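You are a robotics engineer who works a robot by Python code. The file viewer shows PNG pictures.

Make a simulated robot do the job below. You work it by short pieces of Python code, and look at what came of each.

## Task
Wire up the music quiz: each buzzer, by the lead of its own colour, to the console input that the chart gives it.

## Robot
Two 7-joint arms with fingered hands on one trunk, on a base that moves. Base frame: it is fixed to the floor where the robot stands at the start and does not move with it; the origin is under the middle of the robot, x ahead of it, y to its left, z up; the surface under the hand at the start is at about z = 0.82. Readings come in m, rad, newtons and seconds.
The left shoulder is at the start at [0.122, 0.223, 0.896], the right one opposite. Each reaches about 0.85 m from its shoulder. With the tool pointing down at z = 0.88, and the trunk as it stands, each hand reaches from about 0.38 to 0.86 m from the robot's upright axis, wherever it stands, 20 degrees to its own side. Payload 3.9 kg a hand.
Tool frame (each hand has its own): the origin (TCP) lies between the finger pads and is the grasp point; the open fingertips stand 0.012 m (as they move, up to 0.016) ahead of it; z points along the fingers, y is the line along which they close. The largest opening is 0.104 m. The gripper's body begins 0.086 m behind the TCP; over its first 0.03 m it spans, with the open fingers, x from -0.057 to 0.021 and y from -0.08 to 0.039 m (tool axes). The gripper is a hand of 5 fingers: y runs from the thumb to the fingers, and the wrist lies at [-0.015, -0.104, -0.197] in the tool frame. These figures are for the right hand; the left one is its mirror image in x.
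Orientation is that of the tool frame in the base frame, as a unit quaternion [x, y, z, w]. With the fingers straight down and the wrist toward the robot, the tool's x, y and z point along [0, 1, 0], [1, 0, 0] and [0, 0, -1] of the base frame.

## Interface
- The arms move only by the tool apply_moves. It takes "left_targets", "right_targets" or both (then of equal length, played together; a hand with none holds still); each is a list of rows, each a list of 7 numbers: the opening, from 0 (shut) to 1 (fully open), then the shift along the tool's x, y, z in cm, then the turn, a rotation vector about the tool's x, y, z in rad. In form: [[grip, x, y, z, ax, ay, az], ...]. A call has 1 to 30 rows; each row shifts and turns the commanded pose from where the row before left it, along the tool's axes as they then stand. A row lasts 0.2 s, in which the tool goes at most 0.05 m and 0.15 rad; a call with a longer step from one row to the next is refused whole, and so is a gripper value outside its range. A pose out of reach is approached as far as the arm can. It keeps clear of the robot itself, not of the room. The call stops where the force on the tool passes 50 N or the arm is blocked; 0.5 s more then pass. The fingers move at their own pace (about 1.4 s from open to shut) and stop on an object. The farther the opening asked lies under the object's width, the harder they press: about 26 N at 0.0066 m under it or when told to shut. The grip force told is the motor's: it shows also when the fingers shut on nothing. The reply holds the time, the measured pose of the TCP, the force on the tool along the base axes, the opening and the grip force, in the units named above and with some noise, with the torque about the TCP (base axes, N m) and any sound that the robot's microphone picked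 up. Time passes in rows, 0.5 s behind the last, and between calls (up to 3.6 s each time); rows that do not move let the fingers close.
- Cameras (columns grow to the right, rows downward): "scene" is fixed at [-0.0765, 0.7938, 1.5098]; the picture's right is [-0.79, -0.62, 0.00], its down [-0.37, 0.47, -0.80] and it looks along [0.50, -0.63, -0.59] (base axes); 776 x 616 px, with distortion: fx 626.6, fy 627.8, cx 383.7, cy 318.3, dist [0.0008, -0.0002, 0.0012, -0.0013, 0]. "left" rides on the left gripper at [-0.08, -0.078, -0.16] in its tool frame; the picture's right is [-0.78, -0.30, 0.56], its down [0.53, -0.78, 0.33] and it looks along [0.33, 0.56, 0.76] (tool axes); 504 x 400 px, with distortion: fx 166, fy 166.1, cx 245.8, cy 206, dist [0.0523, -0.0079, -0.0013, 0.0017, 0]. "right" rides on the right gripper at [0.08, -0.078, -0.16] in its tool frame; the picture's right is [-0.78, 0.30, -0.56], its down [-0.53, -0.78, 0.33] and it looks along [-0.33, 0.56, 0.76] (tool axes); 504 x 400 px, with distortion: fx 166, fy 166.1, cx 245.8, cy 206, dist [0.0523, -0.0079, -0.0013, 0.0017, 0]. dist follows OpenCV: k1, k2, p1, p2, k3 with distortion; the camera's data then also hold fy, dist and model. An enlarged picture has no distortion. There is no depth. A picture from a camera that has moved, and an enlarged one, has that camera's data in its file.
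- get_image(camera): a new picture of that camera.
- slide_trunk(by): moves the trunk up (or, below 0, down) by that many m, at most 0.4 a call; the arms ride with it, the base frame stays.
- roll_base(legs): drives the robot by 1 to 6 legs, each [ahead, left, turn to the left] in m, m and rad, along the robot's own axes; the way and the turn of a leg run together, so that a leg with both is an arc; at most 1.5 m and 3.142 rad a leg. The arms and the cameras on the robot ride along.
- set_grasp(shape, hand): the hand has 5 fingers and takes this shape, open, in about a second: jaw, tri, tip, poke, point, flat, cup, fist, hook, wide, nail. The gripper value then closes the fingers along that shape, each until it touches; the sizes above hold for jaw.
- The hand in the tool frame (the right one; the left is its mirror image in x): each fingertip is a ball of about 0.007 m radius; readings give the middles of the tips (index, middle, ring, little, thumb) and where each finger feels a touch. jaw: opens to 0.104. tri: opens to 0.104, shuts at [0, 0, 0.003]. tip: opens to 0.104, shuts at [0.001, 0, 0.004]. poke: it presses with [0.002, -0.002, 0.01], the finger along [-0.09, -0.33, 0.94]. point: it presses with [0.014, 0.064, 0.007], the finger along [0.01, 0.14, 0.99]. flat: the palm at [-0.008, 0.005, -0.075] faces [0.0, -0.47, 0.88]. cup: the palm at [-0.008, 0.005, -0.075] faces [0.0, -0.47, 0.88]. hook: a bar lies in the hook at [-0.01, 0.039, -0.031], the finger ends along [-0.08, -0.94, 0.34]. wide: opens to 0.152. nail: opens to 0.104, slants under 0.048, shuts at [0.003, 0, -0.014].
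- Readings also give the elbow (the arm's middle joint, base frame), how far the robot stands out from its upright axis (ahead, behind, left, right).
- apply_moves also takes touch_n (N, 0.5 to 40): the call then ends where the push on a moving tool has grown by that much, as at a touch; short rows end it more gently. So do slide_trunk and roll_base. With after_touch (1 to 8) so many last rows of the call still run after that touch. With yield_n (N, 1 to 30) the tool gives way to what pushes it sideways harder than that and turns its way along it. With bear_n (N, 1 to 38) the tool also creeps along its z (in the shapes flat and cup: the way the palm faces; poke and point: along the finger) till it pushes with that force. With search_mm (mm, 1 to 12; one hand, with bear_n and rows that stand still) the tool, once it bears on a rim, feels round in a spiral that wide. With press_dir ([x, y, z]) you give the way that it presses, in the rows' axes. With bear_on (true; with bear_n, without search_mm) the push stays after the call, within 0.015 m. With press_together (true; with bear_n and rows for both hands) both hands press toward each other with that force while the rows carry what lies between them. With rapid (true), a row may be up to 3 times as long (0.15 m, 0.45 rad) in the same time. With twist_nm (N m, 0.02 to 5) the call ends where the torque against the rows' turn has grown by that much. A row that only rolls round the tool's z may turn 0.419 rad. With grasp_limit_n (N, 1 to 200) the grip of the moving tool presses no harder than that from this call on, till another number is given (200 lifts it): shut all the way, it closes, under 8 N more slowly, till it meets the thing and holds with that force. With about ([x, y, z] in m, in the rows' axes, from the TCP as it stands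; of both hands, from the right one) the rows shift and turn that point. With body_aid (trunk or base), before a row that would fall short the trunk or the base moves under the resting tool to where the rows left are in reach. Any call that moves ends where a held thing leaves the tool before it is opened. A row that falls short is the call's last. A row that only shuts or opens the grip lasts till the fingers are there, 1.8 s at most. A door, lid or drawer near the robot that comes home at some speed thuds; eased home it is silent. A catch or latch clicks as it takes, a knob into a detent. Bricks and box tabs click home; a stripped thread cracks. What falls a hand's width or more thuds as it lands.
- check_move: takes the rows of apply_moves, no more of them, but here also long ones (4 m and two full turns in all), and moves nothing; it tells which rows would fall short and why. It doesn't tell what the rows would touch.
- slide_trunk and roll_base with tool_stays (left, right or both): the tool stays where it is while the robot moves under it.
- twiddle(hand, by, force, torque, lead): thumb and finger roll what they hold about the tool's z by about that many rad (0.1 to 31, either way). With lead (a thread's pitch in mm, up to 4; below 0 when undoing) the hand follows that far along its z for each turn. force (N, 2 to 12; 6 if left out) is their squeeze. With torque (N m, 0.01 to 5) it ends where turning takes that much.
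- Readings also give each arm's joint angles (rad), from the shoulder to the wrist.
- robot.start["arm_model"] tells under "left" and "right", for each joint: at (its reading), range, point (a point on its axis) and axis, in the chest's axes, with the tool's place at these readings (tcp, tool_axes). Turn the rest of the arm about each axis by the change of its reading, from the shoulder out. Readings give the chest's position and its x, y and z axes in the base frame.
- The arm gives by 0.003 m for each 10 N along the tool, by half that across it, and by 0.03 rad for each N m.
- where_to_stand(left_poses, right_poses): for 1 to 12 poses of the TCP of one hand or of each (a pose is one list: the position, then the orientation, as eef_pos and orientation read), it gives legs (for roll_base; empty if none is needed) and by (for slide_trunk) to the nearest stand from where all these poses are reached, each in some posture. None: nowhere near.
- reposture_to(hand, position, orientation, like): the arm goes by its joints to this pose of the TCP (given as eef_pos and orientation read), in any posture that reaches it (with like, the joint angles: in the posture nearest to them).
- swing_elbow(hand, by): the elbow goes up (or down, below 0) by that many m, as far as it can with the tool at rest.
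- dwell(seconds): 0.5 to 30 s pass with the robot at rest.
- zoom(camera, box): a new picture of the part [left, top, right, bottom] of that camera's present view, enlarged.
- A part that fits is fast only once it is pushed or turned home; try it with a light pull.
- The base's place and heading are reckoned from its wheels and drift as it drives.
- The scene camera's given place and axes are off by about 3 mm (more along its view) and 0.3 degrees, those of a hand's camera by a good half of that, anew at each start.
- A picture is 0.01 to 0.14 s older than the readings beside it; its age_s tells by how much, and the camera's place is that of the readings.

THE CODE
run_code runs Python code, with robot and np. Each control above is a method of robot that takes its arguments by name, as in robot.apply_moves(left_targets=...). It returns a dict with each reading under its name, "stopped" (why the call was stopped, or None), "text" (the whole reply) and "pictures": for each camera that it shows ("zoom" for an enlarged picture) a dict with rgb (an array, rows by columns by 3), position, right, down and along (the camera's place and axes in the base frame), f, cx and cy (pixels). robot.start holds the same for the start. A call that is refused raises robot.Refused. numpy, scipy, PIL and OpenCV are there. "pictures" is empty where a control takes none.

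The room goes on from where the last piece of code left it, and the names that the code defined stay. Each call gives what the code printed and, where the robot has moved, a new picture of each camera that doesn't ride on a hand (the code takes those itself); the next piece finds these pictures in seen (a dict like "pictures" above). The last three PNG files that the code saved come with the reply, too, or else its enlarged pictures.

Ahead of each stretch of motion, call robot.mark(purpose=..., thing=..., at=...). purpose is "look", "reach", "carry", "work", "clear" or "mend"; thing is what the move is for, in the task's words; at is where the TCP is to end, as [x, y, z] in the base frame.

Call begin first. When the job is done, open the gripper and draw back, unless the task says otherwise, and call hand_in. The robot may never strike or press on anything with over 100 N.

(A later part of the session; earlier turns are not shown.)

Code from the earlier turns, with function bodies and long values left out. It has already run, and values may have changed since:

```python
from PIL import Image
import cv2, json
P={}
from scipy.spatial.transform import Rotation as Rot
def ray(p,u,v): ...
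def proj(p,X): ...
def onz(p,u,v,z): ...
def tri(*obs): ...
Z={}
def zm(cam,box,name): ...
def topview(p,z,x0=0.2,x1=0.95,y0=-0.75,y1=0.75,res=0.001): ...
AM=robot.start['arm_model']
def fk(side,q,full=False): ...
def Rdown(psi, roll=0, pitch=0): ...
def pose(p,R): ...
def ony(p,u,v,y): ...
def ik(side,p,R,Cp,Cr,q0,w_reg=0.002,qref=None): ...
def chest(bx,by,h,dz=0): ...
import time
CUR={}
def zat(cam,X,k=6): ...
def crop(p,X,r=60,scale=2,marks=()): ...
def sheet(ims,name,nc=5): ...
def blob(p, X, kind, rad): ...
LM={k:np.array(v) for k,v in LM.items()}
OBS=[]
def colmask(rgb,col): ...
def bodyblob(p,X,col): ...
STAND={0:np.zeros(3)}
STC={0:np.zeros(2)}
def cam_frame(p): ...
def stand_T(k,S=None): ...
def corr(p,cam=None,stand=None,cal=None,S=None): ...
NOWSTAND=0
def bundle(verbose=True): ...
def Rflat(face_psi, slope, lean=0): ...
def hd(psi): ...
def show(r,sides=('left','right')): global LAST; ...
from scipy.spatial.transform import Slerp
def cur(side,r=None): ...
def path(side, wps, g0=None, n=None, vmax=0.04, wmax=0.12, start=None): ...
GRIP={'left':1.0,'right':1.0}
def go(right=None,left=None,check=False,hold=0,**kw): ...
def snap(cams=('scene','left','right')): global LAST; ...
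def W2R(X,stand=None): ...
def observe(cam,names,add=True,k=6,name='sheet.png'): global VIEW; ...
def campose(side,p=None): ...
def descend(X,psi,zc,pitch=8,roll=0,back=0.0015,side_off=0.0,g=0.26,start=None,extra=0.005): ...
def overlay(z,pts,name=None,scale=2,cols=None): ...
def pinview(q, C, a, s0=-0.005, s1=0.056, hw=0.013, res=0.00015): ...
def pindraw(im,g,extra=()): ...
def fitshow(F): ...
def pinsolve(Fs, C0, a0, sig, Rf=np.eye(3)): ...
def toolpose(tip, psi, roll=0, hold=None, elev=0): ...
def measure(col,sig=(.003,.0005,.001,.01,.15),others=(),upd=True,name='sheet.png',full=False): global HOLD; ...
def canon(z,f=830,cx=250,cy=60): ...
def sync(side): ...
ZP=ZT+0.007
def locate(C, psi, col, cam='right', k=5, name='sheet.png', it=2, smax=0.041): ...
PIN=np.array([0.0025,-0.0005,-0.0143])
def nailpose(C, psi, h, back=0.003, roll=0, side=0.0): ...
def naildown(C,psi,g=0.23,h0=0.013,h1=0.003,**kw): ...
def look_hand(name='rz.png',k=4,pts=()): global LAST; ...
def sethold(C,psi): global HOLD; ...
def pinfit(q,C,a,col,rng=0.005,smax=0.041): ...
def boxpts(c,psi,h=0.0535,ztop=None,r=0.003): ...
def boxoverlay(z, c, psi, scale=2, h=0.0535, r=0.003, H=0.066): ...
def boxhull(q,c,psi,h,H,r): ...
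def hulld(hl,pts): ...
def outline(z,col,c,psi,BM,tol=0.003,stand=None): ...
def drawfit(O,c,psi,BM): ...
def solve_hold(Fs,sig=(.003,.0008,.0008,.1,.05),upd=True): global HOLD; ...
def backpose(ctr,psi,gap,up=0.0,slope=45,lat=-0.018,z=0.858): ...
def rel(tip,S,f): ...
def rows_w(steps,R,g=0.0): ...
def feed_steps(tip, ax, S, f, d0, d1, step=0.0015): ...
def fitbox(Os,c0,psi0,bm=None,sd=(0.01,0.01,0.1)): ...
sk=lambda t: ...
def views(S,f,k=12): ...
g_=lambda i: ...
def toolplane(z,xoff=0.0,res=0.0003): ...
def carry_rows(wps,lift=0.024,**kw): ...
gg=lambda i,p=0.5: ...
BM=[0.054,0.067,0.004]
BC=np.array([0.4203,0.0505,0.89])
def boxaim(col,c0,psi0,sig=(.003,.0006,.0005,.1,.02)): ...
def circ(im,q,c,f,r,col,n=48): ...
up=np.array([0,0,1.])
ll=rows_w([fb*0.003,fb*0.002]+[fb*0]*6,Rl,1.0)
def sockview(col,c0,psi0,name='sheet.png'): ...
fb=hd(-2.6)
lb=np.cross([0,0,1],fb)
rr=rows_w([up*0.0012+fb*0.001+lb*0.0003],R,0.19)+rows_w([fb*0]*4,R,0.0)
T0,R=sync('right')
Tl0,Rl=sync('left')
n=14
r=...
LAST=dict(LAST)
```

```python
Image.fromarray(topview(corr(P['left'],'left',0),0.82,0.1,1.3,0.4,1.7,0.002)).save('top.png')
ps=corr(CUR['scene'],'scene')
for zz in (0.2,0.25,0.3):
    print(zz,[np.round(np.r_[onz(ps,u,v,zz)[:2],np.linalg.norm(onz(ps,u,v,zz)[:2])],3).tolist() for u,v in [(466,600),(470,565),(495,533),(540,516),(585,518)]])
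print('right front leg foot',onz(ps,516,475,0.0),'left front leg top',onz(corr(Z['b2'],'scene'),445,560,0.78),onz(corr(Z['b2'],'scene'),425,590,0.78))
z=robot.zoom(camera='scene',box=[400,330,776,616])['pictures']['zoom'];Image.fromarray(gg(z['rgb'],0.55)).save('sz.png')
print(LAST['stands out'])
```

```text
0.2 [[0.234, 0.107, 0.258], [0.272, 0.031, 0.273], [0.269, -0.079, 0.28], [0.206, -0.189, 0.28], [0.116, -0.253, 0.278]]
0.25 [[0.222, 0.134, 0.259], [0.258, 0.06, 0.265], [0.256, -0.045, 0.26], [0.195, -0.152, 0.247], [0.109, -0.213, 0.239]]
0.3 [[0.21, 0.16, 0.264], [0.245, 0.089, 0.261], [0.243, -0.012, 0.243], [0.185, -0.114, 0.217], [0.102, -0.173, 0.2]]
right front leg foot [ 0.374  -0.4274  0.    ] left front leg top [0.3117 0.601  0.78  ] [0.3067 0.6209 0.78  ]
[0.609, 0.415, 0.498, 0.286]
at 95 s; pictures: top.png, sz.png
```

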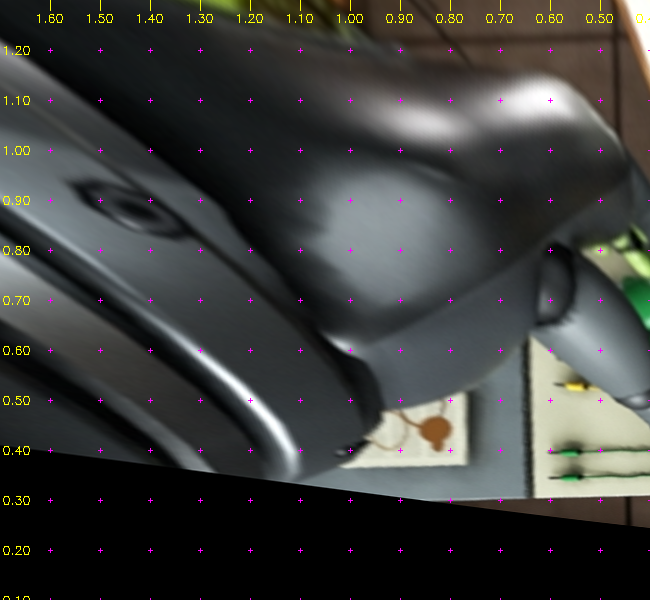

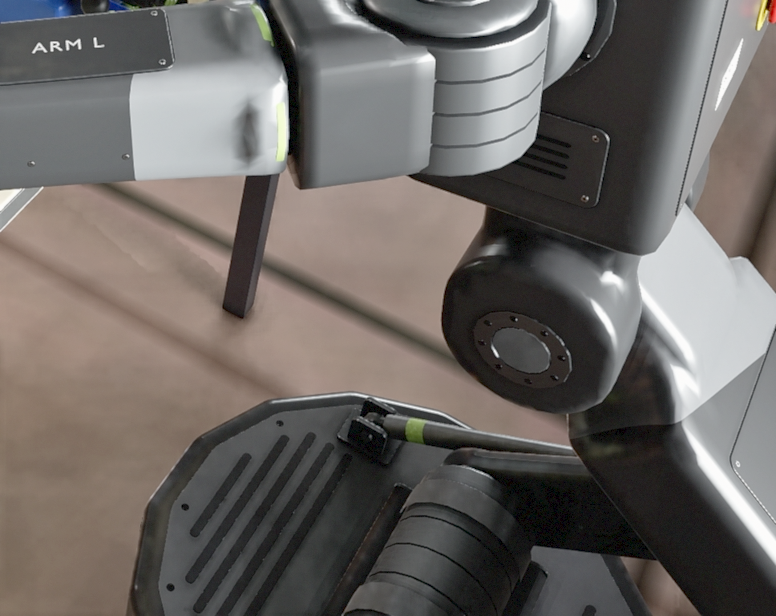

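```python
def rodr(a,t):
    K=np.array([[0,-a[2],a[1]],[a[2],0,-a[0]],[-a[1],a[0],0]]);return np.eye(3)+np.sin(t)*K+(1-np.cos(t))*K@K
MD={s:dict(a=np.array(AM[s]['axis'])/np.linalg.norm(AM[s]['axis'],axis=1)[:,None],p=np.array(AM[s]['point']),at=np.array(AM[s]['at']),lim=np.array(AM[s]['range']),tcp=np.array(AM[s]['tcp']),ax=Rot.from_matrix(np.array(AM[s]['tool_axes']).T).as_matrix()) for s in AM}
def fkj(s,q):
    m=MD[s];R=np.eye(3);t=np.zeros(3);P_=[];A=[]
    for i in range(7):
        P_.append(R@m['p'][i]+t);A.append(R@m['a'][i]);Ri=rodr(m['a'][i],q[i]-m['at'][i]);t=t+R@(m['p'][i]-Ri@m['p'][i]);R=R@Ri
    T=R@m['tcp']+t;P_=np.array(P_);A=np.array(A);return T,R@m['ax'],np.vstack([np.cross(A,T-P_).T,A.T]),P_
def ik2(s,p,R,c,cr,q0,mar=0.06,it=60):
    lo,hi=MD[s]['lim'][:,0]+mar,MD[s]['lim'][:,1]-mar;pl=cr.T@(p-c);Rl=cr.T@R;q=np.clip(q0,lo,hi);W=np.array([1,1,1,.25,.25,.25])
    for k in range(it):
        T,Rt,J,P_=fkj(s,q);E=Rl@Rt.T;ang=np.arccos(np.clip((np.trace(E)-1)/2,-1,1));w=np.array([E[2,1]-E[1,2],E[0,2]-E[2,0],E[1,0]-E[0,1]])/2;w=w*(ang/max(np.sin(ang),1e-9))
        e=np.r_[pl-T,w]*W;J=J*W[:,None]
        if np.linalg.norm(e)<2e-4: break
        fr_=np.ones(7)
        for _ in range(2):
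            Jf=J*fr_;dq=Jf.T@np.linalg.solve(Jf@Jf.T+4e-4*np.eye(6),e);bad=((q<=lo+1e-9)&(dq<0))|((q>=hi-1e-9)&(dq>0))
            if not bad.any(): break
            fr_[bad]=0
        q=np.clip(q+dq*min(1,0.3/np.abs(dq).max()),lo,hi)
    return q,np.linalg.norm(e),c+P_@cr.T
Cp2=np.array([0.011,0.001,1.0824]);Cr2=np.array(LAST['chest axes']).T
def chest2(bx,by,h):
    Rz=Rot.from_euler('z',h,degrees=True).as_matrix();return np.array([bx,by,0])+Rz@Cp2,Rz@Cr2
def ins(S,psi,d,roll=0):
    R=Rdown(psi,roll);return np.array(S)+hd(psi)*d-R@np.array([0.052,-0.002,-0.015]),R
def pick(C,psi): return np.array([C[0],C[1],0.813])-hd(psi)*0.006,Rdown(psi)
SETS={'A':[pick((0.645,-0.13),40),pick((0.57,-0.02),100),ins(LM['c3'],1.6,0.036),ins(LM['c1'],1.6,0.036),ins(LM['c3'],1.6,-0.06),ins(LM['c1'],1.6,-0.06)],
 'Y':[pick((0.58,0.53),85),pick((0.53,0.535),85),ins(LM['c4'],1.6,0.036),ins(LM['ys'],1.6,0.036)],
 'G':[pick((0.394,0.55),91),pick((0.345,0.55),91),ins(LM['c2'],1.6,0.036),ins(LM['gs'],-4.2,0.036),ins(LM['gs'],-4.2,-0.06)]}
qr=np.array([1.9,0.2,-1.8,1.6,-1.8,1.6,-0.7]);ql=np.array(LAST['left_joint angles'])
GC=np.array([0.635,0.353,0.89]);res={}
t0=time.time()
for h in (0,15,30,45):
    for bx in (0.0,0.05,0.1,0.15,0.2):
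        for by in (0.1,0.15,0.2,0.25,0.3,0.35,0.4,0.45,0.5):
            if min(np.hypot(bx-0.35,by-0.575),np.hypot(bx-0.35,by-0.7))<0.335: continue
            c,cr=chest2(bx,by,h)
            e={k:''.join('+' if ik2('right',p,R,c,cr,qr)[1]<1e-3 else '.' for p,R in v) for k,v in SETS.items()}
            e['L']=''.join('+' if ik2('left',*backpose(GC,-4.2,0,slope=sl),c,cr,ql)[1]<1e-3 else '.' for sl in (35,55))
            res[h,bx,by]=e
for k,e in res.items():
    if '.' not in e['A'] or '.' not in e['Y'] or '.' not in e['G']: print(k,e)
print(time.time()-t0)
```

```text
(0, 0.05, 0.35) {'A': '++++++', 'Y': '+++.', 'G': '+.+++', 'L': '..'}
(0, 0.05, 0.4) {'A': '++++++', 'Y': '+++.', 'G': '+++++', 'L': '..'}
(0, 0.1, 0.25) {'A': '++++++', 'Y': '..++', 'G': '..+..', 'L': '.+'}
(0, 0.1, 0.3) {'A': '++++++', 'Y': '..++', 'G': '..+++', 'L': '.+'}
(0, 0.1, 0.35) {'A': '++++++', 'Y': '++++', 'G': '..+++', 'L': '..'}
(0, 0.15, 0.15) {'A': '++++++', 'Y': '..++', 'G': '..+..', 'L': '++'}
(0, 0.15, 0.2) {'A': '++++++', 'Y': '..++', 'G': '..+..', 'L': '++'}
(0, 0.15, 0.25) {'A': '++++++', 'Y': '..++', 'G': '..+..', 'L': '++'}
(0, 0.15, 0.3) {'A': '++++++', 'Y': '..++', 'G': '..+++', 'L': '++'}
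(15, 0.0, 0.25) {'A': '+++.++', 'Y': '++++', 'G': '+++++', 'L': '..'}
(15, 0.0, 0.3) {'A': '++++++', 'Y': '+++.', 'G': '+++++', 'L': '..'}
(15, 0.0, 0.35) {'A': '++++++', 'Y': '+++.', 'G': '+++++', 'L': '..'}
(15, 0.0, 0.4) {'A': '+.++++', 'Y': '+++.', 'G': '+++++', 'L': '..'}
(15, 0.0, 0.45) {'A': '+.++++', 'Y': '+++.', 'G': '+++++', 'L': '..'}
(15, 0.0, 0.5) {'A': '+.++++', 'Y': '++..', 'G': '+++++', 'L': '..'}
(15, 0.05, 0.2) {'A': '++++++', 'Y': '..++', 'G': '..+.+', 'L': '..'}
(15, 0.05, 0.25) {'A': '++++++', 'Y': '++++', 'G': '+.+++', 'L': '..'}
(15, 0.05, 0.3) {'A': '++++++', 'Y': '++++', 'G': '+++++', 'L': '..'}
(15, 0.05, 0.35) {'A': '++++++', 'Y': '++++', 'G': '+++++', 'L': '..'}
(15, 0.05, 0.4) {'A': '++++++', 'Y': '++++', 'G': '+++++', 'L': '..'}
(15, 0.1, 0.1) {'A': '++++++', 'Y': '..++', 'G': '..+..', 'L': '..'}
(15, 0.1, 0.15) {'A': '++++++', 'Y': '..++', 'G': '..+..', 'L': '..'}
(15, 0.1, 0.2) {'A': '++++++', 'Y': '..++', 'G': '..+++', 'L': '..'}
(15, 0.1, 0.25) {'A': '++++++', 'Y': '++++', 'G': '..+++', 'L': '..'}
(15, 0.1, 0.3) {'A': '++++++', 'Y': '++++', 'G': '+.+++', 'L': '..'}
(15, 0.1, 0.35) {'A': '++++++', 'Y': '++++', 'G': '+++++', 'L': '..'}
(15, 0.15, 0.25) {'A': '++++++', 'Y': '++++', 'G': '..+++', 'L': '..'}
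(15, 0.15, 0.3) {'A': '++++++', 'Y': '++++', 'G': '..+++', 'L': '..'}
(15, 0.2, 0.25) {'A': '+.++++', 'Y': '++++', 'G': '..+++', 'L': '++'}
(30, 0.0, 0.15) {'A': '++++++', 'Y': '.+++', 'G': '+++++', 'L': '..'}
(30, 0.0, 0.2) {'A': '++++++', 'Y': '++++', 'G': '+++++', 'L': '..'}
(30, 0.0, 0.25) {'A': '++++++', 'Y': '++++', 'G': '+++++', 'L': '..'}
(30, 0.0, 0.3) {'A': '++++++', 'Y': '++++', 'G': '+++++', 'L': '..'}
(30, 0.0, 0.35) {'A': '++++++', 'Y': '++++', 'G': '+++++', 'L': '..'}
(30, 0.0, 0.4) {'A': '+.++++', 'Y': '+++.', 'G': '+++++', 'L': '..'}
(30, 0.0, 0.45) {'A': '+.++++', 'Y': '+++.', 'G': '+++++', 'L': '..'}
(30, 0.05, 0.1) {'A': '++++++', 'Y': '..++', 'G': '..+.+', 'L': '..'}
(30, 0.05, 0.15) {'A': '++++++', 'Y': '++++', 'G': '..+++', 'L': '..'}
(30, 0.05, 0.2) {'A': '++++++', 'Y': '++++', 'G': '+++++', 'L': '..'}
(30, 0.05, 0.25) {'A': '++++++', 'Y': '++++', 'G': '+++++', 'L': '..'}
(30, 0.05, 0.3) {'A': '++++++', 'Y': '++++', 'G': '+++++', 'L': '..'}
(30, 0.05, 0.35) {'A': '++++++', 'Y': '++++', 'G': '+++++', 'L': '..'}
(30, 0.05, 0.4) {'A': '+.++++', 'Y': '++++', 'G': '+++++', 'L': '..'}
(30, 0.1, 0.15) {'A': '+.++++', 'Y': '++++', 'G': '..+++', 'L': '..'}
(30, 0.1, 0.2) {'A': '+.++++', 'Y': '++++', 'G': '+.+++', 'L': '..'}
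(30, 0.1, 0.25) {'A': '++++++', 'Y': '++++', 'G': '+++++', 'L': '..'}
(30, 0.1, 0.3) {'A': '++++++', 'Y': '++++', 'G': '+++++', 'L': '..'}
(30, 0.1, 0.35) {'A': '++++.+', 'Y': '++++', 'G': '+++++', 'L': '..'}
(30, 0.15, 0.15) {'A': '+.++++', 'Y': '++++', 'G': '..+++', 'L': '..'}
(30, 0.15, 0.2) {'A': '+.++++', 'Y': '++++', 'G': '..+++', 'L': '..'}
(30, 0.15, 0.25) {'A': '+.++++', 'Y': '++++', 'G': '+.+++', 'L': '..'}
(30, 0.15, 0.3) {'A': '++++.+', 'Y': '++++', 'G': '+++++', 'L': '..'}
(30, 0.2, 0.2) {'A': '..++++', 'Y': '++++', 'G': '..+++', 'L': '..'}
(30, 0.2, 0.25) {'A': '+.++++', 'Y': '++++', 'G': '..+++', 'L': '..'}
(45, 0.0, 0.1) {'A': '++++++', 'Y': '++++', 'G': '+++++', 'L': '..'}
(45, 0.0, 0.15) {'A': '++++++', 'Y': '++++', 'G': '+++++', 'L': '..'}
(45, 0.0, 0.2) {'A': '++++++', 'Y': '++++', 'G': '+++++', 'L': '..'}
(45, 0.0, 0.25) {'A': '++++.+', 'Y': '++++', 'G': '+++++', 'L': '..'}
(45, 0.0, 0.3) {'A': '++++++', 'Y': '++++', 'G': '+++++', 'L': '..'}
(45, 0.0, 0.35) {'A': '+.+++.', 'Y': '++++', 'G': '+++++', 'L': '..'}
(45, 0.0, 0.4) {'A': '+.++++', 'Y': '+++.', 'G': '+++++', 'L': '..'}
(45, 0.05, 0.1) {'A': '+.++++', 'Y': '++++', 'G': '+++++', 'L': '..'}
(45, 0.05, 0.15) {'A': '++++++', 'Y': '++++', 'G': '+++++', 'L': '..'}
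(45, 0.05, 0.2) {'A': '++++.+', 'Y': '++++', 'G': '+++++', 'L': '..'}
(45, 0.05, 0.25) {'A': '++++.+', 'Y': '++++', 'G': '+++++', 'L': '..'}
(45, 0.05, 0.3) {'A': '+++++.', 'Y': '++++', 'G': '+++++', 'L': '..'}
(45, 0.05, 0.35) {'A': '+.+++.', 'Y': '++++', 'G': '+++++', 'L': '..'}
(45, 0.05, 0.4) {'A': '+.++++', 'Y': '++++', 'G': '+++++', 'L': '..'}
(45, 0.1, 0.1) {'A': '+.++++', 'Y': '++++', 'G': '+++++', 'L': '..'}
(45, 0.1, 0.15) {'A': '+.++++', 'Y': '++++', 'G': '+++++', 'L': '..'}
(45, 0.1, 0.2) {'A': '+.++.+', 'Y': '++.+', 'G': '+++++', 'L': '..'}
(45, 0.1, 0.25) {'A': '+..+.+', 'Y': '++++', 'G': '+++++', 'L': '..'}
(45, 0.1, 0.3) {'A': '+.+++.', 'Y': '++++', 'G': '++.++', 'L': '..'}
(45, 0.1, 0.35) {'A': '+++.+.', 'Y': '++++', 'G': '+++++', 'L': '..'}
(45, 0.15, 0.1) {'A': '..++++', 'Y': '++++', 'G': '+.+++', 'L': '..'}
(45, 0.15, 0.15) {'A': '..++++', 'Y': '++.+', 'G': '+++++', 'L': '..'}
(45, 0.15, 0.2) {'A': '+..+.+', 'Y': '++.+', 'G': '+++++', 'L': '..'}
(45, 0.15, 0.25) {'A': '+..+.+', 'Y': '++++', 'G': '++.++', 'L': '..'}
(45, 0.15, 0.3) {'A': '+.+.+.', 'Y': '++++', 'G': '++.++', 'L': '..'}
(45, 0.2, 0.25) {'A': '+..+.+', 'Y': '++++', 'G': '++.++', 'L': '..'}
30.534833908081055
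at 95 s; pictures: none, as the robot has not moved
```

```python
c,cr=chest2(0.04,0.28,25)
allp=SETS['A']+SETS['Y']+SETS['G']+[ins(LM[k],1.6,0.036,28) for k in ('c1','c3','c4','ys')]+[ins(LM['c1'],1.6,-0.06,28)]
for p,R in allp:
    q,e,pts=ik2('right',p,R,c,cr,qr);print(p.round(2),q.round(2),round(e,4),pts[3].round(2))
snap()
pole=[[-0.0765,0.7938,z_] for z_ in np.arange(0,1.55,0.1)]+[[0.0,0.5,0],[0.04,0.28,0],[0.35,0.575,0]]
ims=[]
for cam in ('left','right'):
    q=corr(CUR[cam],cam);im=gg(cv2.resize(q['rgb'],None,fx=1.5,fy=1.5,interpolation=cv2.INTER_CUBIC),0.7)
    for X in pole:
        if (np.array(X)-q['position'])@q['along']>0.45*np.linalg.norm(np.array(X)-q['position']):
            u,v=proj(q,X)*1.5;cv2.circle(im,(int(u),int(v)),3,(255,0,255),-1)
    ims.append(im)
sheet(ims,'both.png',2)
```

```text
[ 0.64 -0.13  0.81] [ 2.11  1.7  -2.14  1.8  -2.32  1.37 -1.58] 0.0 [ 0.3  -0.21  1.06]
[ 0.57 -0.03  0.81] [ 2.05  1.97 -2.05  2.13 -2.1   0.95 -2.55] 0.0001 [ 0.22 -0.22  1.03]
[0.72 0.05 0.85] [ 1.92  0.89 -2.05  1.26 -1.82  1.75 -0.84] 0.0001 [ 0.48 -0.03  1.12]
[0.72 0.17 0.85] [ 1.86  0.61 -2.    1.12 -1.72  1.82 -0.72] 0.0 [0.5  0.06 1.11]
[0.63 0.05 0.85] [ 1.99  1.1  -2.06  1.73 -1.82  1.87 -0.58] 0.0001 [ 0.44 -0.09  1.12]
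[0.63 0.17 0.85] [ 1.91  0.78 -1.99  1.62 -1.67  1.9  -0.39] 0.0001 [0.49 0.   1.12]
[0.58 0.52 0.81] [ 1.82  0.08 -1.96  1.34 -2.01  1.39 -1.24] 0.0 [0.48 0.23 1.11]
[0.53 0.53 0.81] [ 1.84  0.04 -1.96  1.47 -2.    1.47 -1.1 ] 0.0 [0.47 0.24 1.11]
[ 0.73 -0.01  0.85] [ 1.94  1.01 -2.07  1.27 -1.88  1.71 -0.93] 0.0 [ 0.46 -0.07  1.11]
[ 0.73 -0.19  0.85] [ 1.96  1.23 -2.11  1.02 -1.98  1.5  -1.32] 0.0 [ 0.42 -0.12  1.1 ]
[0.39 0.54 0.81] [ 1.86 -0.13 -1.92  1.69 -1.96  1.59 -0.85] 0.0 [0.44 0.29 1.12]
[0.35 0.54 0.81] [ 1.87 -0.21 -1.9   1.74 -1.93  1.65 -0.74] 0.0001 [0.42 0.31 1.12]
[0.72 0.11 0.85] [ 1.89  0.76 -2.02  1.21 -1.77  1.79 -0.76] 0.0 [0.49 0.01 1.12]
[0.56 0.36 0.85] [ 1.85  0.26 -1.93  1.3  -1.39  1.95 -0.08] 0.0 [0.49 0.17 1.12]
[0.47 0.36 0.85] [ 1.84  0.26 -1.85  1.6  -1.28  1.95  0.26] 0.0 [0.49 0.18 1.12]
[0.72 0.18 0.85] [ 1.83  0.88 -1.8   1.25 -1.56  1.57 -0.8 ] 0.0 [ 0.48 -0.02  1.1 ]
[0.72 0.06 0.85] [ 1.87  1.1  -1.86  1.25 -1.59  1.55 -1.02] 0.0001 [ 0.44 -0.09  1.1 ]
[ 0.73 -0.    0.85] [ 1.89  1.19 -1.88  1.19 -1.6   1.53 -1.16] 0.0 [ 0.43 -0.11  1.1 ]
[ 0.73 -0.19  0.85] [ 1.87  1.23 -1.94  0.66 -1.52  1.45 -1.73] 0.0001 [ 0.42 -0.12  1.09]
[0.63 0.17 0.85] [ 1.87  1.08 -1.81  1.73 -1.59  1.6  -0.52] 0.0 [ 0.45 -0.08  1.1 ]
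at 95 s; pictures: both.png
```

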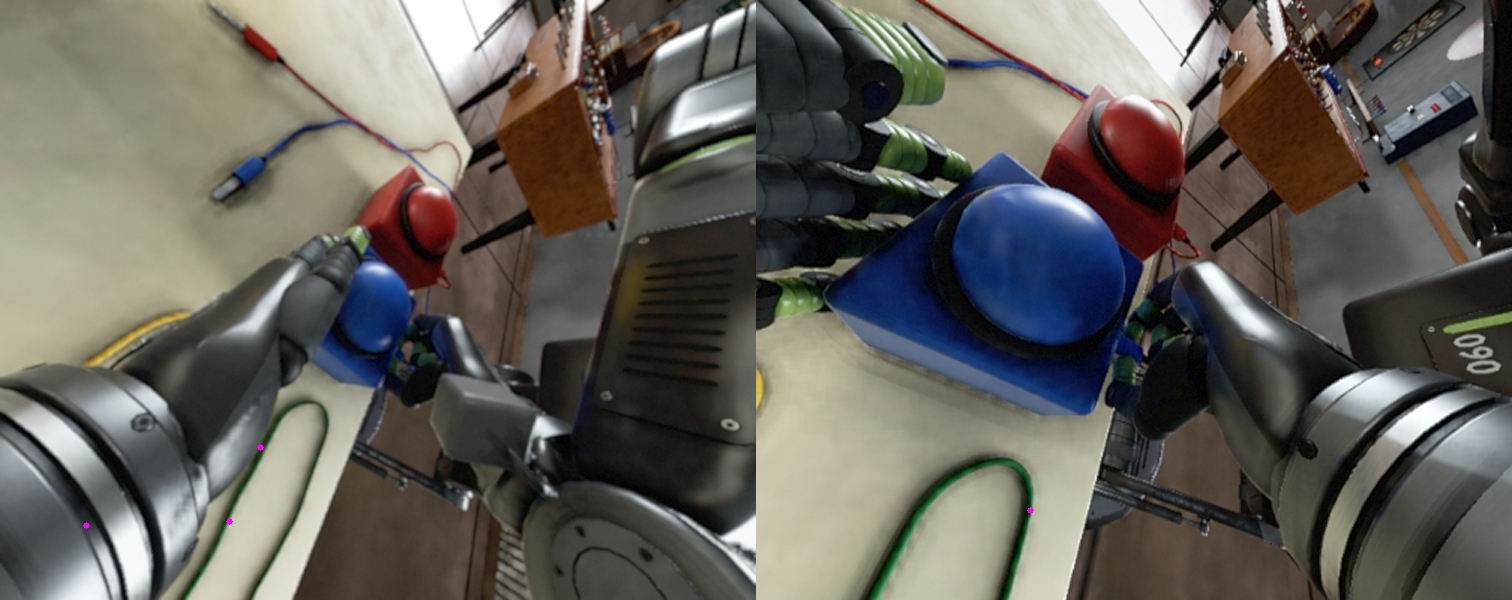

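```python
T0,R=sync('right');Tl0,Rl=sync('left')
Rpk=Rdown(100);Tpk=np.array([0.42,0.42,1.0]);sl_=Slerp([0,1],Rot.from_matrix([Rl,Rpk]))
wL=[(Tl0+[0.018,0.004,0.008],Rl,1.0),(Tl0+[0.025,0.07,0.07],sl_(0.25).as_matrix(),1.0),(Tpk,Rpk,1.0)]
ll=path('left',wL,vmax=0.04,wmax=0.13);n=len(ll)
rr=rows_w([fb*0]*2+[-fb*0.002]*5+[fb*0]*(n-7),R)
print(n,robot.check_move(left_targets=ll,right_targets=rr)['text'])
robot.mark(purpose='work',thing='blue lead',at=[float(x) for x in T0-fb*0.004])
r=show(robot.apply_moves(left_targets=ll,right_targets=rr))
LAST=dict(LAST);print(r['right_fingertips'],rel(sync('right')[0],T0,fb)*1e3);sync('left')
S,bb=sockview('b',BC-fb*0.002,-2.5)
snap();Image.fromarray(gg(cv2.resize(CUR['left']['rgb'],None,fx=1.5,fy=1.5,interpolation=cv2.INTER_CUBIC),0.8)).save('left.png')
```

```text
16 every row is in reach
left fingertips at the last pose, as now bent (base frame): [[0.524, 0.418, 1.024], [0.531, 0.441, 1.018], [0.519, 0.462, 1.023], [0.494, 0.48, 1.035], [0.489, 0.384, 1.046]]
right fingertips at the last pose, as now bent (base frame): [[0.341, 0.043, 0.861], [0.331, 0.055, 0.906], [0.315, 0.059, 0.913], [0.303, 0.059, 0.919], [0.342, 0.065, 0.863]]
t 99.2 stopped: None
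left [0.4261 0.4168 0.9994] x [-0.134  0.991  0.002] z [-0.031 -0.002 -1.   ] F [0.5, 0.3, 0.9] T [0.0, -0.02, 0.01] w 0.0001 gf 0.0 q [2.056, 1.536, -1.496, 2.065, 1.403, -1.456, 0.654] el [0.0781, 0.55, 1.0896]
right [0.3394 0.0531 0.8468] x [ 0.999 -0.044 -0.01 ] z [-0.01   0.002 -1.   ] F [0.6, 0.3, -1.4] T [-0.02, 0.02, 0.08] w 0.0072 gf 23.7 q [1.813, -0.197, -1.765, 1.583, -1.307, 1.977, 0.244] el [0.3649, -0.1421, 1.1084]
right_touch: [[0.0025, 0.0062, -0.0152], -, -, -, [0.005, -0.0084, -0.0168]] | left joints allow a turn about the tool's z of: [2.793, -2.443] | right joints allow a turn about the tool's z of: [3.84, -2.967] | robot x, y, heading: [-0.003, -0.0027, 0.004] | chest position: [0.0092, 0.0022, 1.0828]
[[0.0044, 0.009, -0.014], [-0.0073, -0.0024, -0.0592], [-0.025, -0.0051, -0.0653], [-0.0371, -0.0045, -0.0708], [0.0029, -0.0135, -0.0161]] [-4.8921  0.6214  0.6177]
(array([0.4215, 0.0537, 0.89  ]), np.float64(-0.5326537004895335), np.float64(0.21550153714577608)) [0.3675 0.0542 0.8608]
pinch rel. socket [-26.3  -1.3   0.4]
at 99 s; pictures: scene, sheet.png, left.png
```

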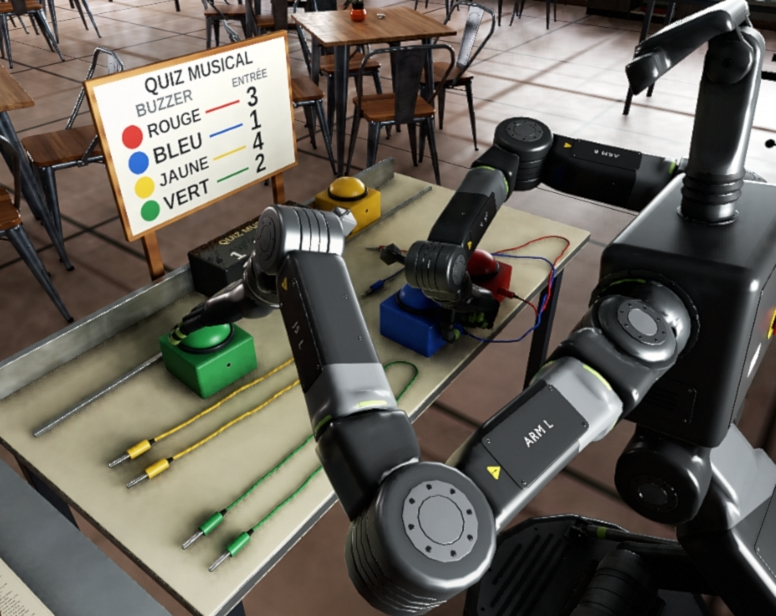

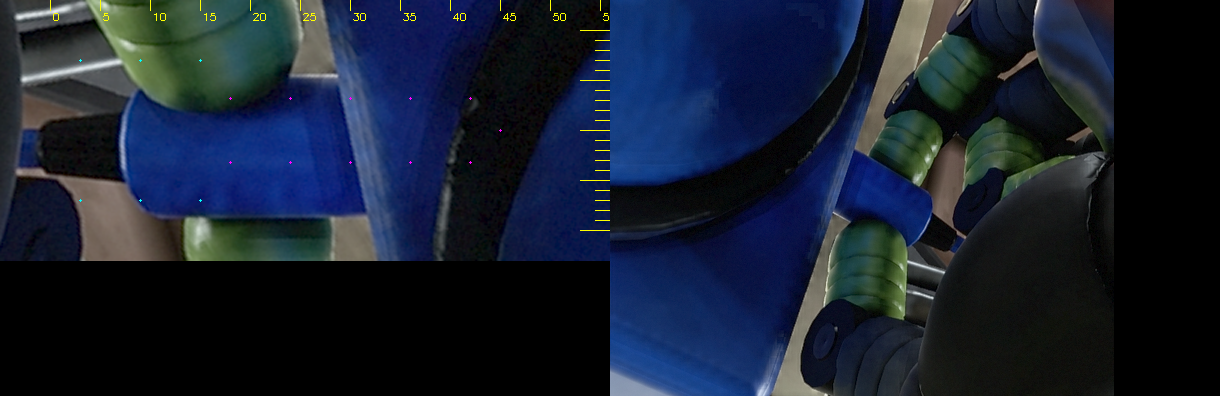

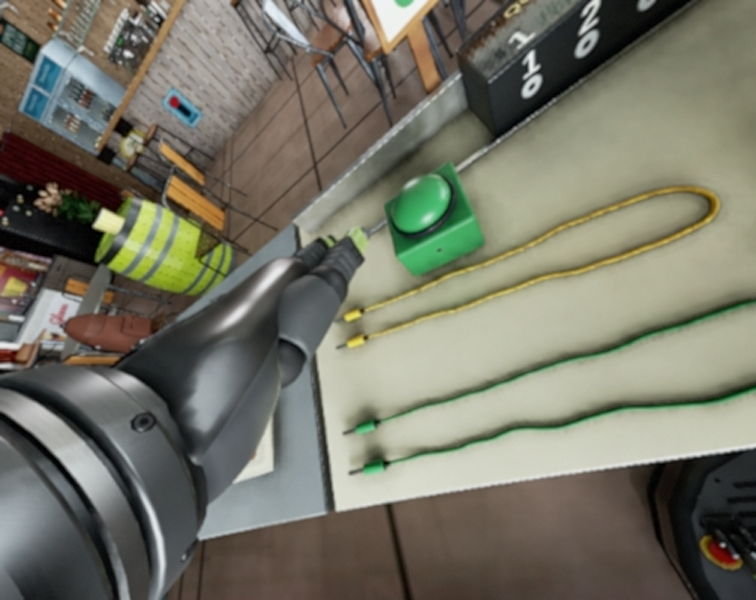

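```python
q=corr(CUR['left'],'left')
for uv in [(44,218),(100,218),(75,212)]: print(ray(q,*uv),onz(q,*uv,0.82))
z=robot.zoom(camera='left',box=[0,120,200,280])['pictures']['zoom'];Image.fromarray(gg(z['rgb'],0.7)).save('lz.png')
Image.fromarray(topview(q,0.82,0.1,1.3,0.4,1.7,0.002)).save('top.png')
o=observe('left',['c1','c2','gs','dG'],add=True,k=6,name='obs.png')
```

```text
(array([0.3645, 0.33  , 1.1588]), array([ 0.4287,  0.8967, -0.1102])) [1.6831 3.0883 0.82  ]
(array([0.3645, 0.33  , 1.1588]), array([ 0.451 ,  0.8554, -0.2547])) [0.9644 1.4679 0.82  ]
(array([0.3645, 0.33  , 1.1588]), array([ 0.4628,  0.8686, -0.1771])) [1.2498 1.9915 0.82  ]
left c1 off mm [ 0.87 -0.69]
left c2 off mm [ 0.74 -0.72]
left gs off mm [0.65 0.27]
dG out of view
at 99 s; pictures: lz.png, top.png, obs.png
```

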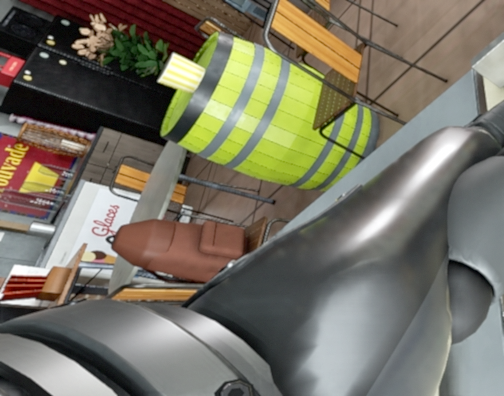

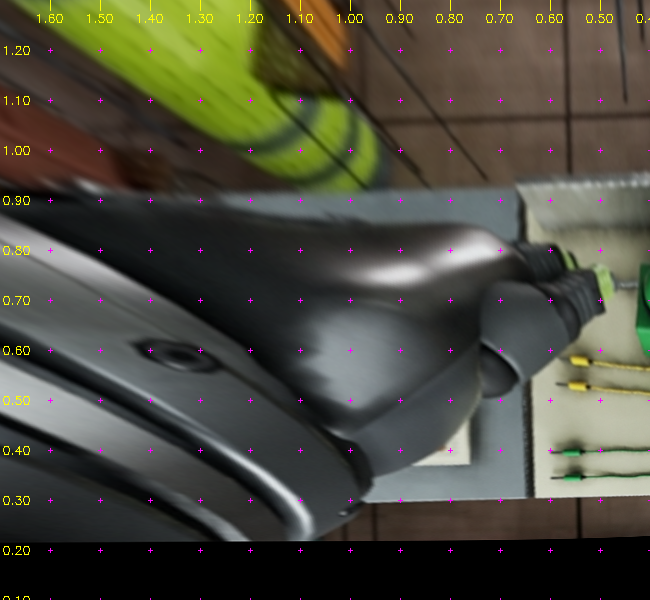

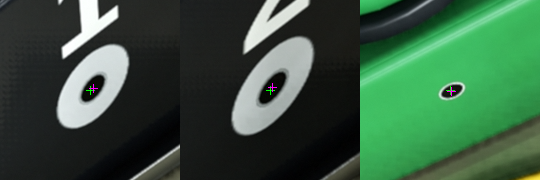

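```python
ps=corr(CUR['scene'],'scene');print('red A tip / body about',onz(ps,366,248,ZP),onz(ps,386,249,ZP))
tipA=onz(ps,366,248,ZP);C=onz(ps,388,249.5,ZP);psi=np.degrees(np.arctan2(*(tipA-C)[1::-1]));C=tipA-hd(psi)*0.045;print(C,psi)
T0,R=sync('right')
robot.mark(purpose='clear',thing='blue lead',at=[float(x) for x in T0+[-0.01,0,0.05]])
r=show(robot.apply_moves(right_targets=[[0.3,0,0,0,0,0,0]]),('right',));GRIP['right']=0.3
LAST=dict(LAST);T0,R=sync('right')
pa,Ra=nailpose(C,psi,0.075)
wR=[(T0+[-0.004,0,0.03],R,0.3),(np.array([0.355,0.04,0.945]),Rdown(4),0.28),(np.array([0.52,-0.06,0.955]),Rdown(0.7*psi),0.25),(pa,Ra,0.23)]
c=go(right=wR,check=True,vmax=0.04)
if c['text'].startswith('every'):
    robot.mark(purpose='reach',thing='red lead',at=[float(x) for x in nailpose(C,psi,0.007)[0]])
    r=go(right=wR,vmax=0.04);LAST=dict(LAST);sync('right');snap()
    C,psi=locate(C,psi,'r',it=3)
    z=zat('scene',[0.34,-0.02,0.85],5);Image.fromarray(gg(z['rgb'],0.7)).save('sz.png')
```

```text
red A tip / body about [ 0.679  -0.1032  0.8278] [ 0.6425 -0.1266  0.8278]
[ 0.6403 -0.1261  0.8278] 30.684403201409882
t 101.5 stopped: None
right [0.3396 0.0527 0.8473] x [ 0.999 -0.044 -0.008] z [-0.008  0.002 -1.   ] F [-0.4, -0.7, 0.4] T [0.04, 0.0, -0.01] w 0.0324 gf 0.2 q [1.813, -0.195, -1.765, 1.583, -1.307, 1.977, 0.243] el [0.3649, -0.1421, 1.1084]
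left_mean force: [-0.19, -0.2, -0.24] | right_mean force: [0.42, -0.14, -1.07] | right joints allow a turn about the tool's z of: [3.84, -2.967] | robot x, y, heading: [-0.003, -0.0027, 0.004] | chest position: [0.0087, 0.0035, 1.0817]
15 rows: every row is in reach
right fingertips at the last pose, as now bent (base frame): [[0.648, -0.149, 0.896], [0.626, -0.13, 0.929], [0.61, -0.136, 0.938], [0.6, -0.141, 0.944], [0.624, -0.108, 0.897]]
t 104.8 stopped: None
right [ 0.6345 -0.1297  0.883 ] x [ 0.863  0.506 -0.004] z [ 0.    -0.008 -1.   ] F [0.3, 0.1, 0.2] T [-0.03, 0.0, 0.0] w 0.025 gf 0.0 q [1.984, 0.166, -2.073, 1.169, -1.73, 1.539, -1.136] el [0.3663, -0.2589, 1.1591]
right joints allow a turn about the tool's z of: [0.698, -1.571] | robot x, y, heading: [-0.003, -0.0027, 0.004] | chest position: [0.011, 0.0016, 1.0822]
plug [ 0.6439 -0.1291  0.8278] 30.1 last fit -0.1 0.06 14.97
at 105 s; pictures: scene, sheet.png, sz.png
```

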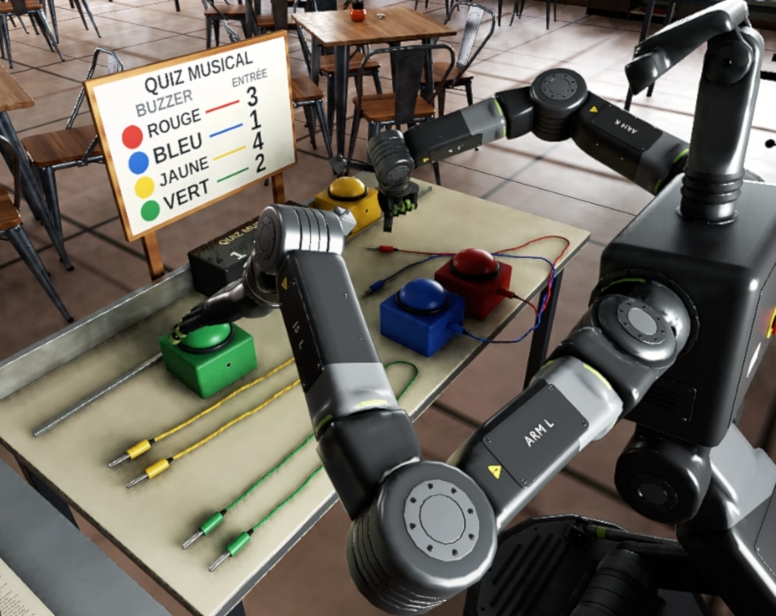

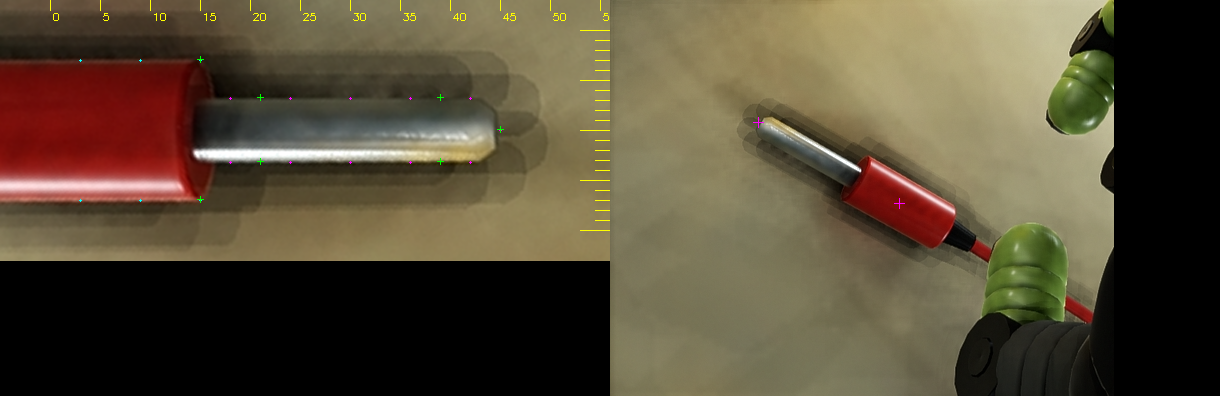

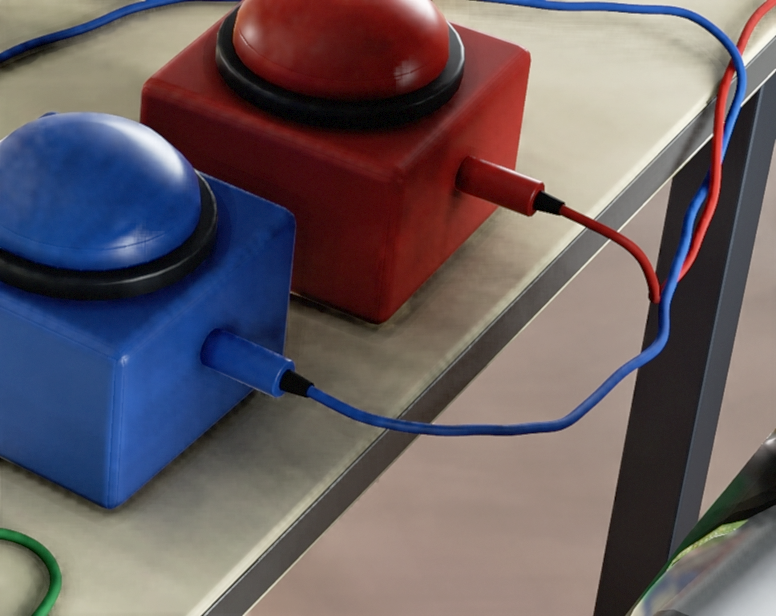

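```python
Cbefore=C.copy();zb4=zat('right',C,3)
o=observe('right',['c3','c4','ys'],add=True,k=5,name='obs.png')
def leg_to(x,y,hdeg):
    x0,y0,h0=LAST['robot x, y, heading'];th=np.radians(hdeg)-h0;d=np.array([x-x0,y-y0]);a=-(h0+th/2)
    v=np.array([[np.cos(a),-np.sin(a)],[np.sin(a),np.cos(a)]])@d*((th/2)/np.sin(th/2) if abs(th)>1e-6 else 1);return [float(v[0]),float(v[1]),float(th)]
lg=leg_to(0.04,0.28,25);print(lg)
robot.mark(purpose='reach',thing='red lead',at=[float(x) for x in nailpose(C,psi,0.007)[0]])
r=show(robot.roll_base(legs=[lg],tool_stays='right'));LAST=dict(LAST)
NOWSTAND=1;STAND[1]=np.zeros(3);STC[1]=np.array([0.6,0.1])
sync('right');snap()
C2,psi2=locate(Cbefore,psi,'r',it=3,name=None);print('apparent shift',C2-Cbefore,psi2-psi)
o=observe('right',['c3','c4','ys'],add=False,k=5,name='obs.png')
sheet([CUR['right']['rgb'],CUR['left']['rgb']],'both.png',2)
```

```text
c3 out of view
right c4 off mm [-0.69  0.17]
right ys off mm [ 0.36 -0.17]
[0.10451343209711396, 0.26857185570739495, 0.4323323129985824]
t 111.3 stopped: None
left [0.2568 0.8404 1.0023] x [-0.535  0.845  0.002] z [-0.026 -0.013 -1.   ] F [-1.2, -0.8, -0.7] T [-0.02, -0.03, 0.02] w 0.0001 gf 0.0 q [2.061, 1.538, -1.491, 2.059, 1.41, -1.459, 0.646] el [-0.1159, 0.8215, 1.0874]
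right [ 0.6327 -0.129   0.8817] x [ 0.862  0.507 -0.002] z [-0.002 -0.001 -1.   ] F [-0.2, -0.1, -0.3] T [-0.03, 0.01, 0.01] w 0.025 gf 0.1 q [2.478, 1.707, -2.241, 1.841, -2.288, 1.705, -1.595] el [0.3043, -0.1977, 1.0481]
robot x, y, heading: [0.0409, 0.2893, 0.428] | chest position: [0.0527, 0.291, 1.0802]
plug [ 0.6404 -0.1285  0.8278] 30.1 last fit -0.0 -0.11 14.99
apparent shift [-0.0036  0.0005 -0.    ] 0.003515159547060165
c3 out of view
right c4 off mm [0.57 2.65]
right ys off mm [2.26 3.29]
at 111 s; pictures: scene, obs.png, both.png
```

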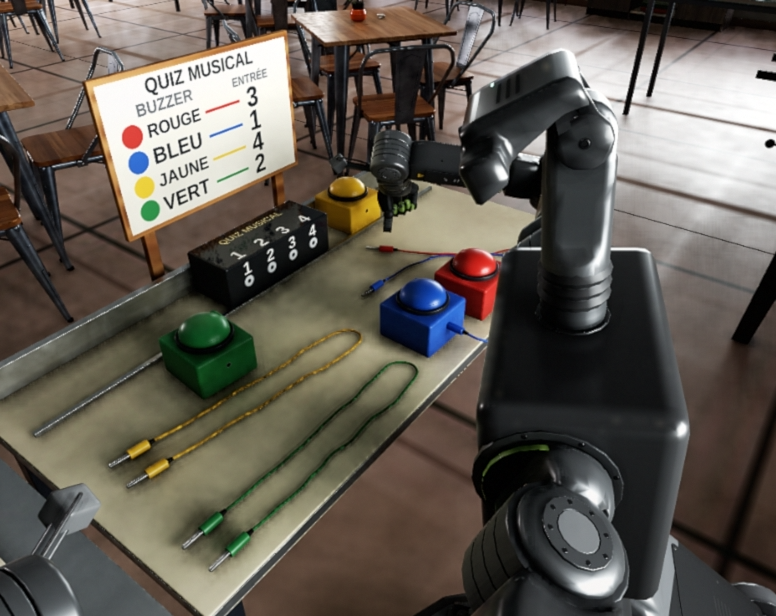

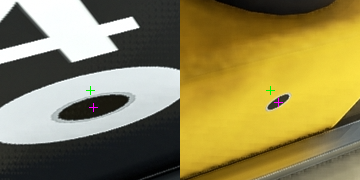

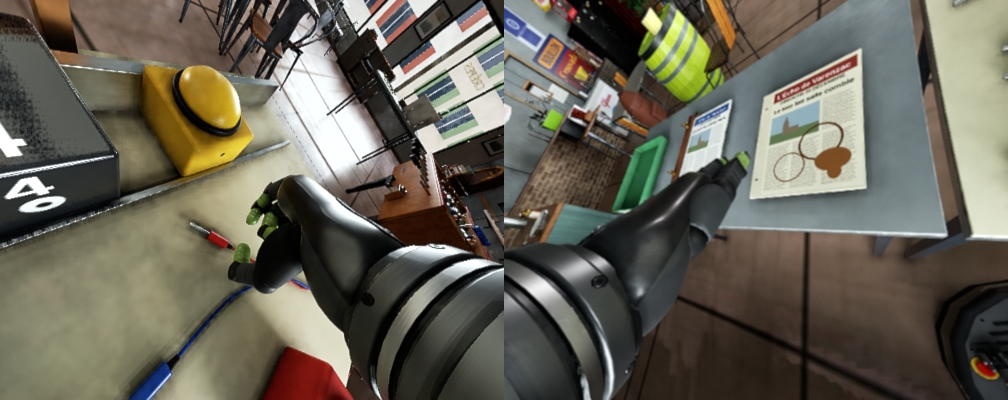

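```python
STC[1]=np.array([0.64,-0.13]);STAND[1]=np.array([0.0034,-0.0004,0.0]);OBS.extend(o)
C,psi=locate(Cbefore,psi,'r',it=2,name=None)
def grasp(C,psi,col,hpsi=None,back=0.005,g=0.23):
    r=naildown(C,psi if hpsi is None else hpsi,g=g,back=back,h0=0.011,h1=0.002)
    zc=r['right_eef_pos'][2]
    if not(r['stopped'] and abs(zc-0.8133)<0.0035): print('unexpected stop');look_hand(pts=[]);return None
    r=show(robot.apply_moves(right_targets=[[0.0,0,0,0,0,0,0]]*3,grasp_limit_n=5,bear_n=3),('right',));GRIP['right']=0.0
    global LAST;LAST=dict(LAST);print(sync('right')[0],r['right_fingertips'][0],r['right_fingertips'][4])
    C,psi=locate(C,psi,col);sethold(C,psi);return C,psi
res_=grasp(C,psi,'r')
```

```text
plug [ 0.6437 -0.1289  0.8278] 30.0 last fit 0.05 0.06 14.99
aim [ 0.634  -0.1327  0.8175]
t 116.2 stopped: stopped in row 16 (right hand): the force on the tool changed by as much as was asked; the commanded pose now lies on the row's line, as far along as the tool got
right [ 0.6323 -0.1322  0.8136] x [ 0.867  0.499 -0.002] z [-0.002 -0.001 -1.   ] F [-0.4, -0.6, 1.4] T [-0.02, -0.02, -0.02] w 0.0245 gf 0.0 q [2.244, 1.674, -2.274, 1.805, -2.309, 1.492, -1.435] el [0.3072, -0.1952, 1.0555]
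right_touch: [[0.0058, 0.0152, -0.0061], -, -, -, -] | right joints allow a turn about the tool's z of: [4.887, -1.047] | robot x, y, heading: [0.0409, 0.2892, 0.428] | chest position: [0.0515, 0.2901, 1.082] | stopped in row 16 (right hand): the force on the tool changed by as much as was asked; the commanded pose now lies on the row's line, as far along as the tool got
t 118.1 stopped: None
right [ 0.634  -0.1323  0.8131] x [ 0.866  0.5   -0.002] z [ 0.002 -0.006 -1.   ] F [-0.2, -0.1, 3.1] T [-0.04, -0.02, -0.03] w 0.009 gf 4.8 q [2.241, 1.672, -2.276, 1.803, -2.311, 1.489, -1.431] el [0.309, -0.1975, 1.0572]
left_mean force: [-0.15, -0.22, 0.24] | right_mean force: [0.09, -1.1, 4.11] | right_touch: [[0.0047, 0.0086, -0.0108], -, -, -, [0.0036, -0.0084, -0.0151]] | right joints allow a turn about the tool's z of: [4.887, -1.047] | robot x, y, heading: [0.0409, 0.2892, 0.428] | chest position: [0.0514, 0.2901, 1.082]
[ 0.6335 -0.1329  0.8127] [0.0036, 0.0103, -0.0143] [0.0021, -0.0143, -0.0147]
plug [ 0.6429 -0.1273  0.8278] 31.0 last fit -0.05 -0.29 14.96
hold (array([ 0.0082, -0.0021, -0.0151]), array([ 0.9998, -0.0189,  0.0004])) tip [ 0.0531 -0.003  -0.015 ]
at 118 s; pictures: scene, sheet.png
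```

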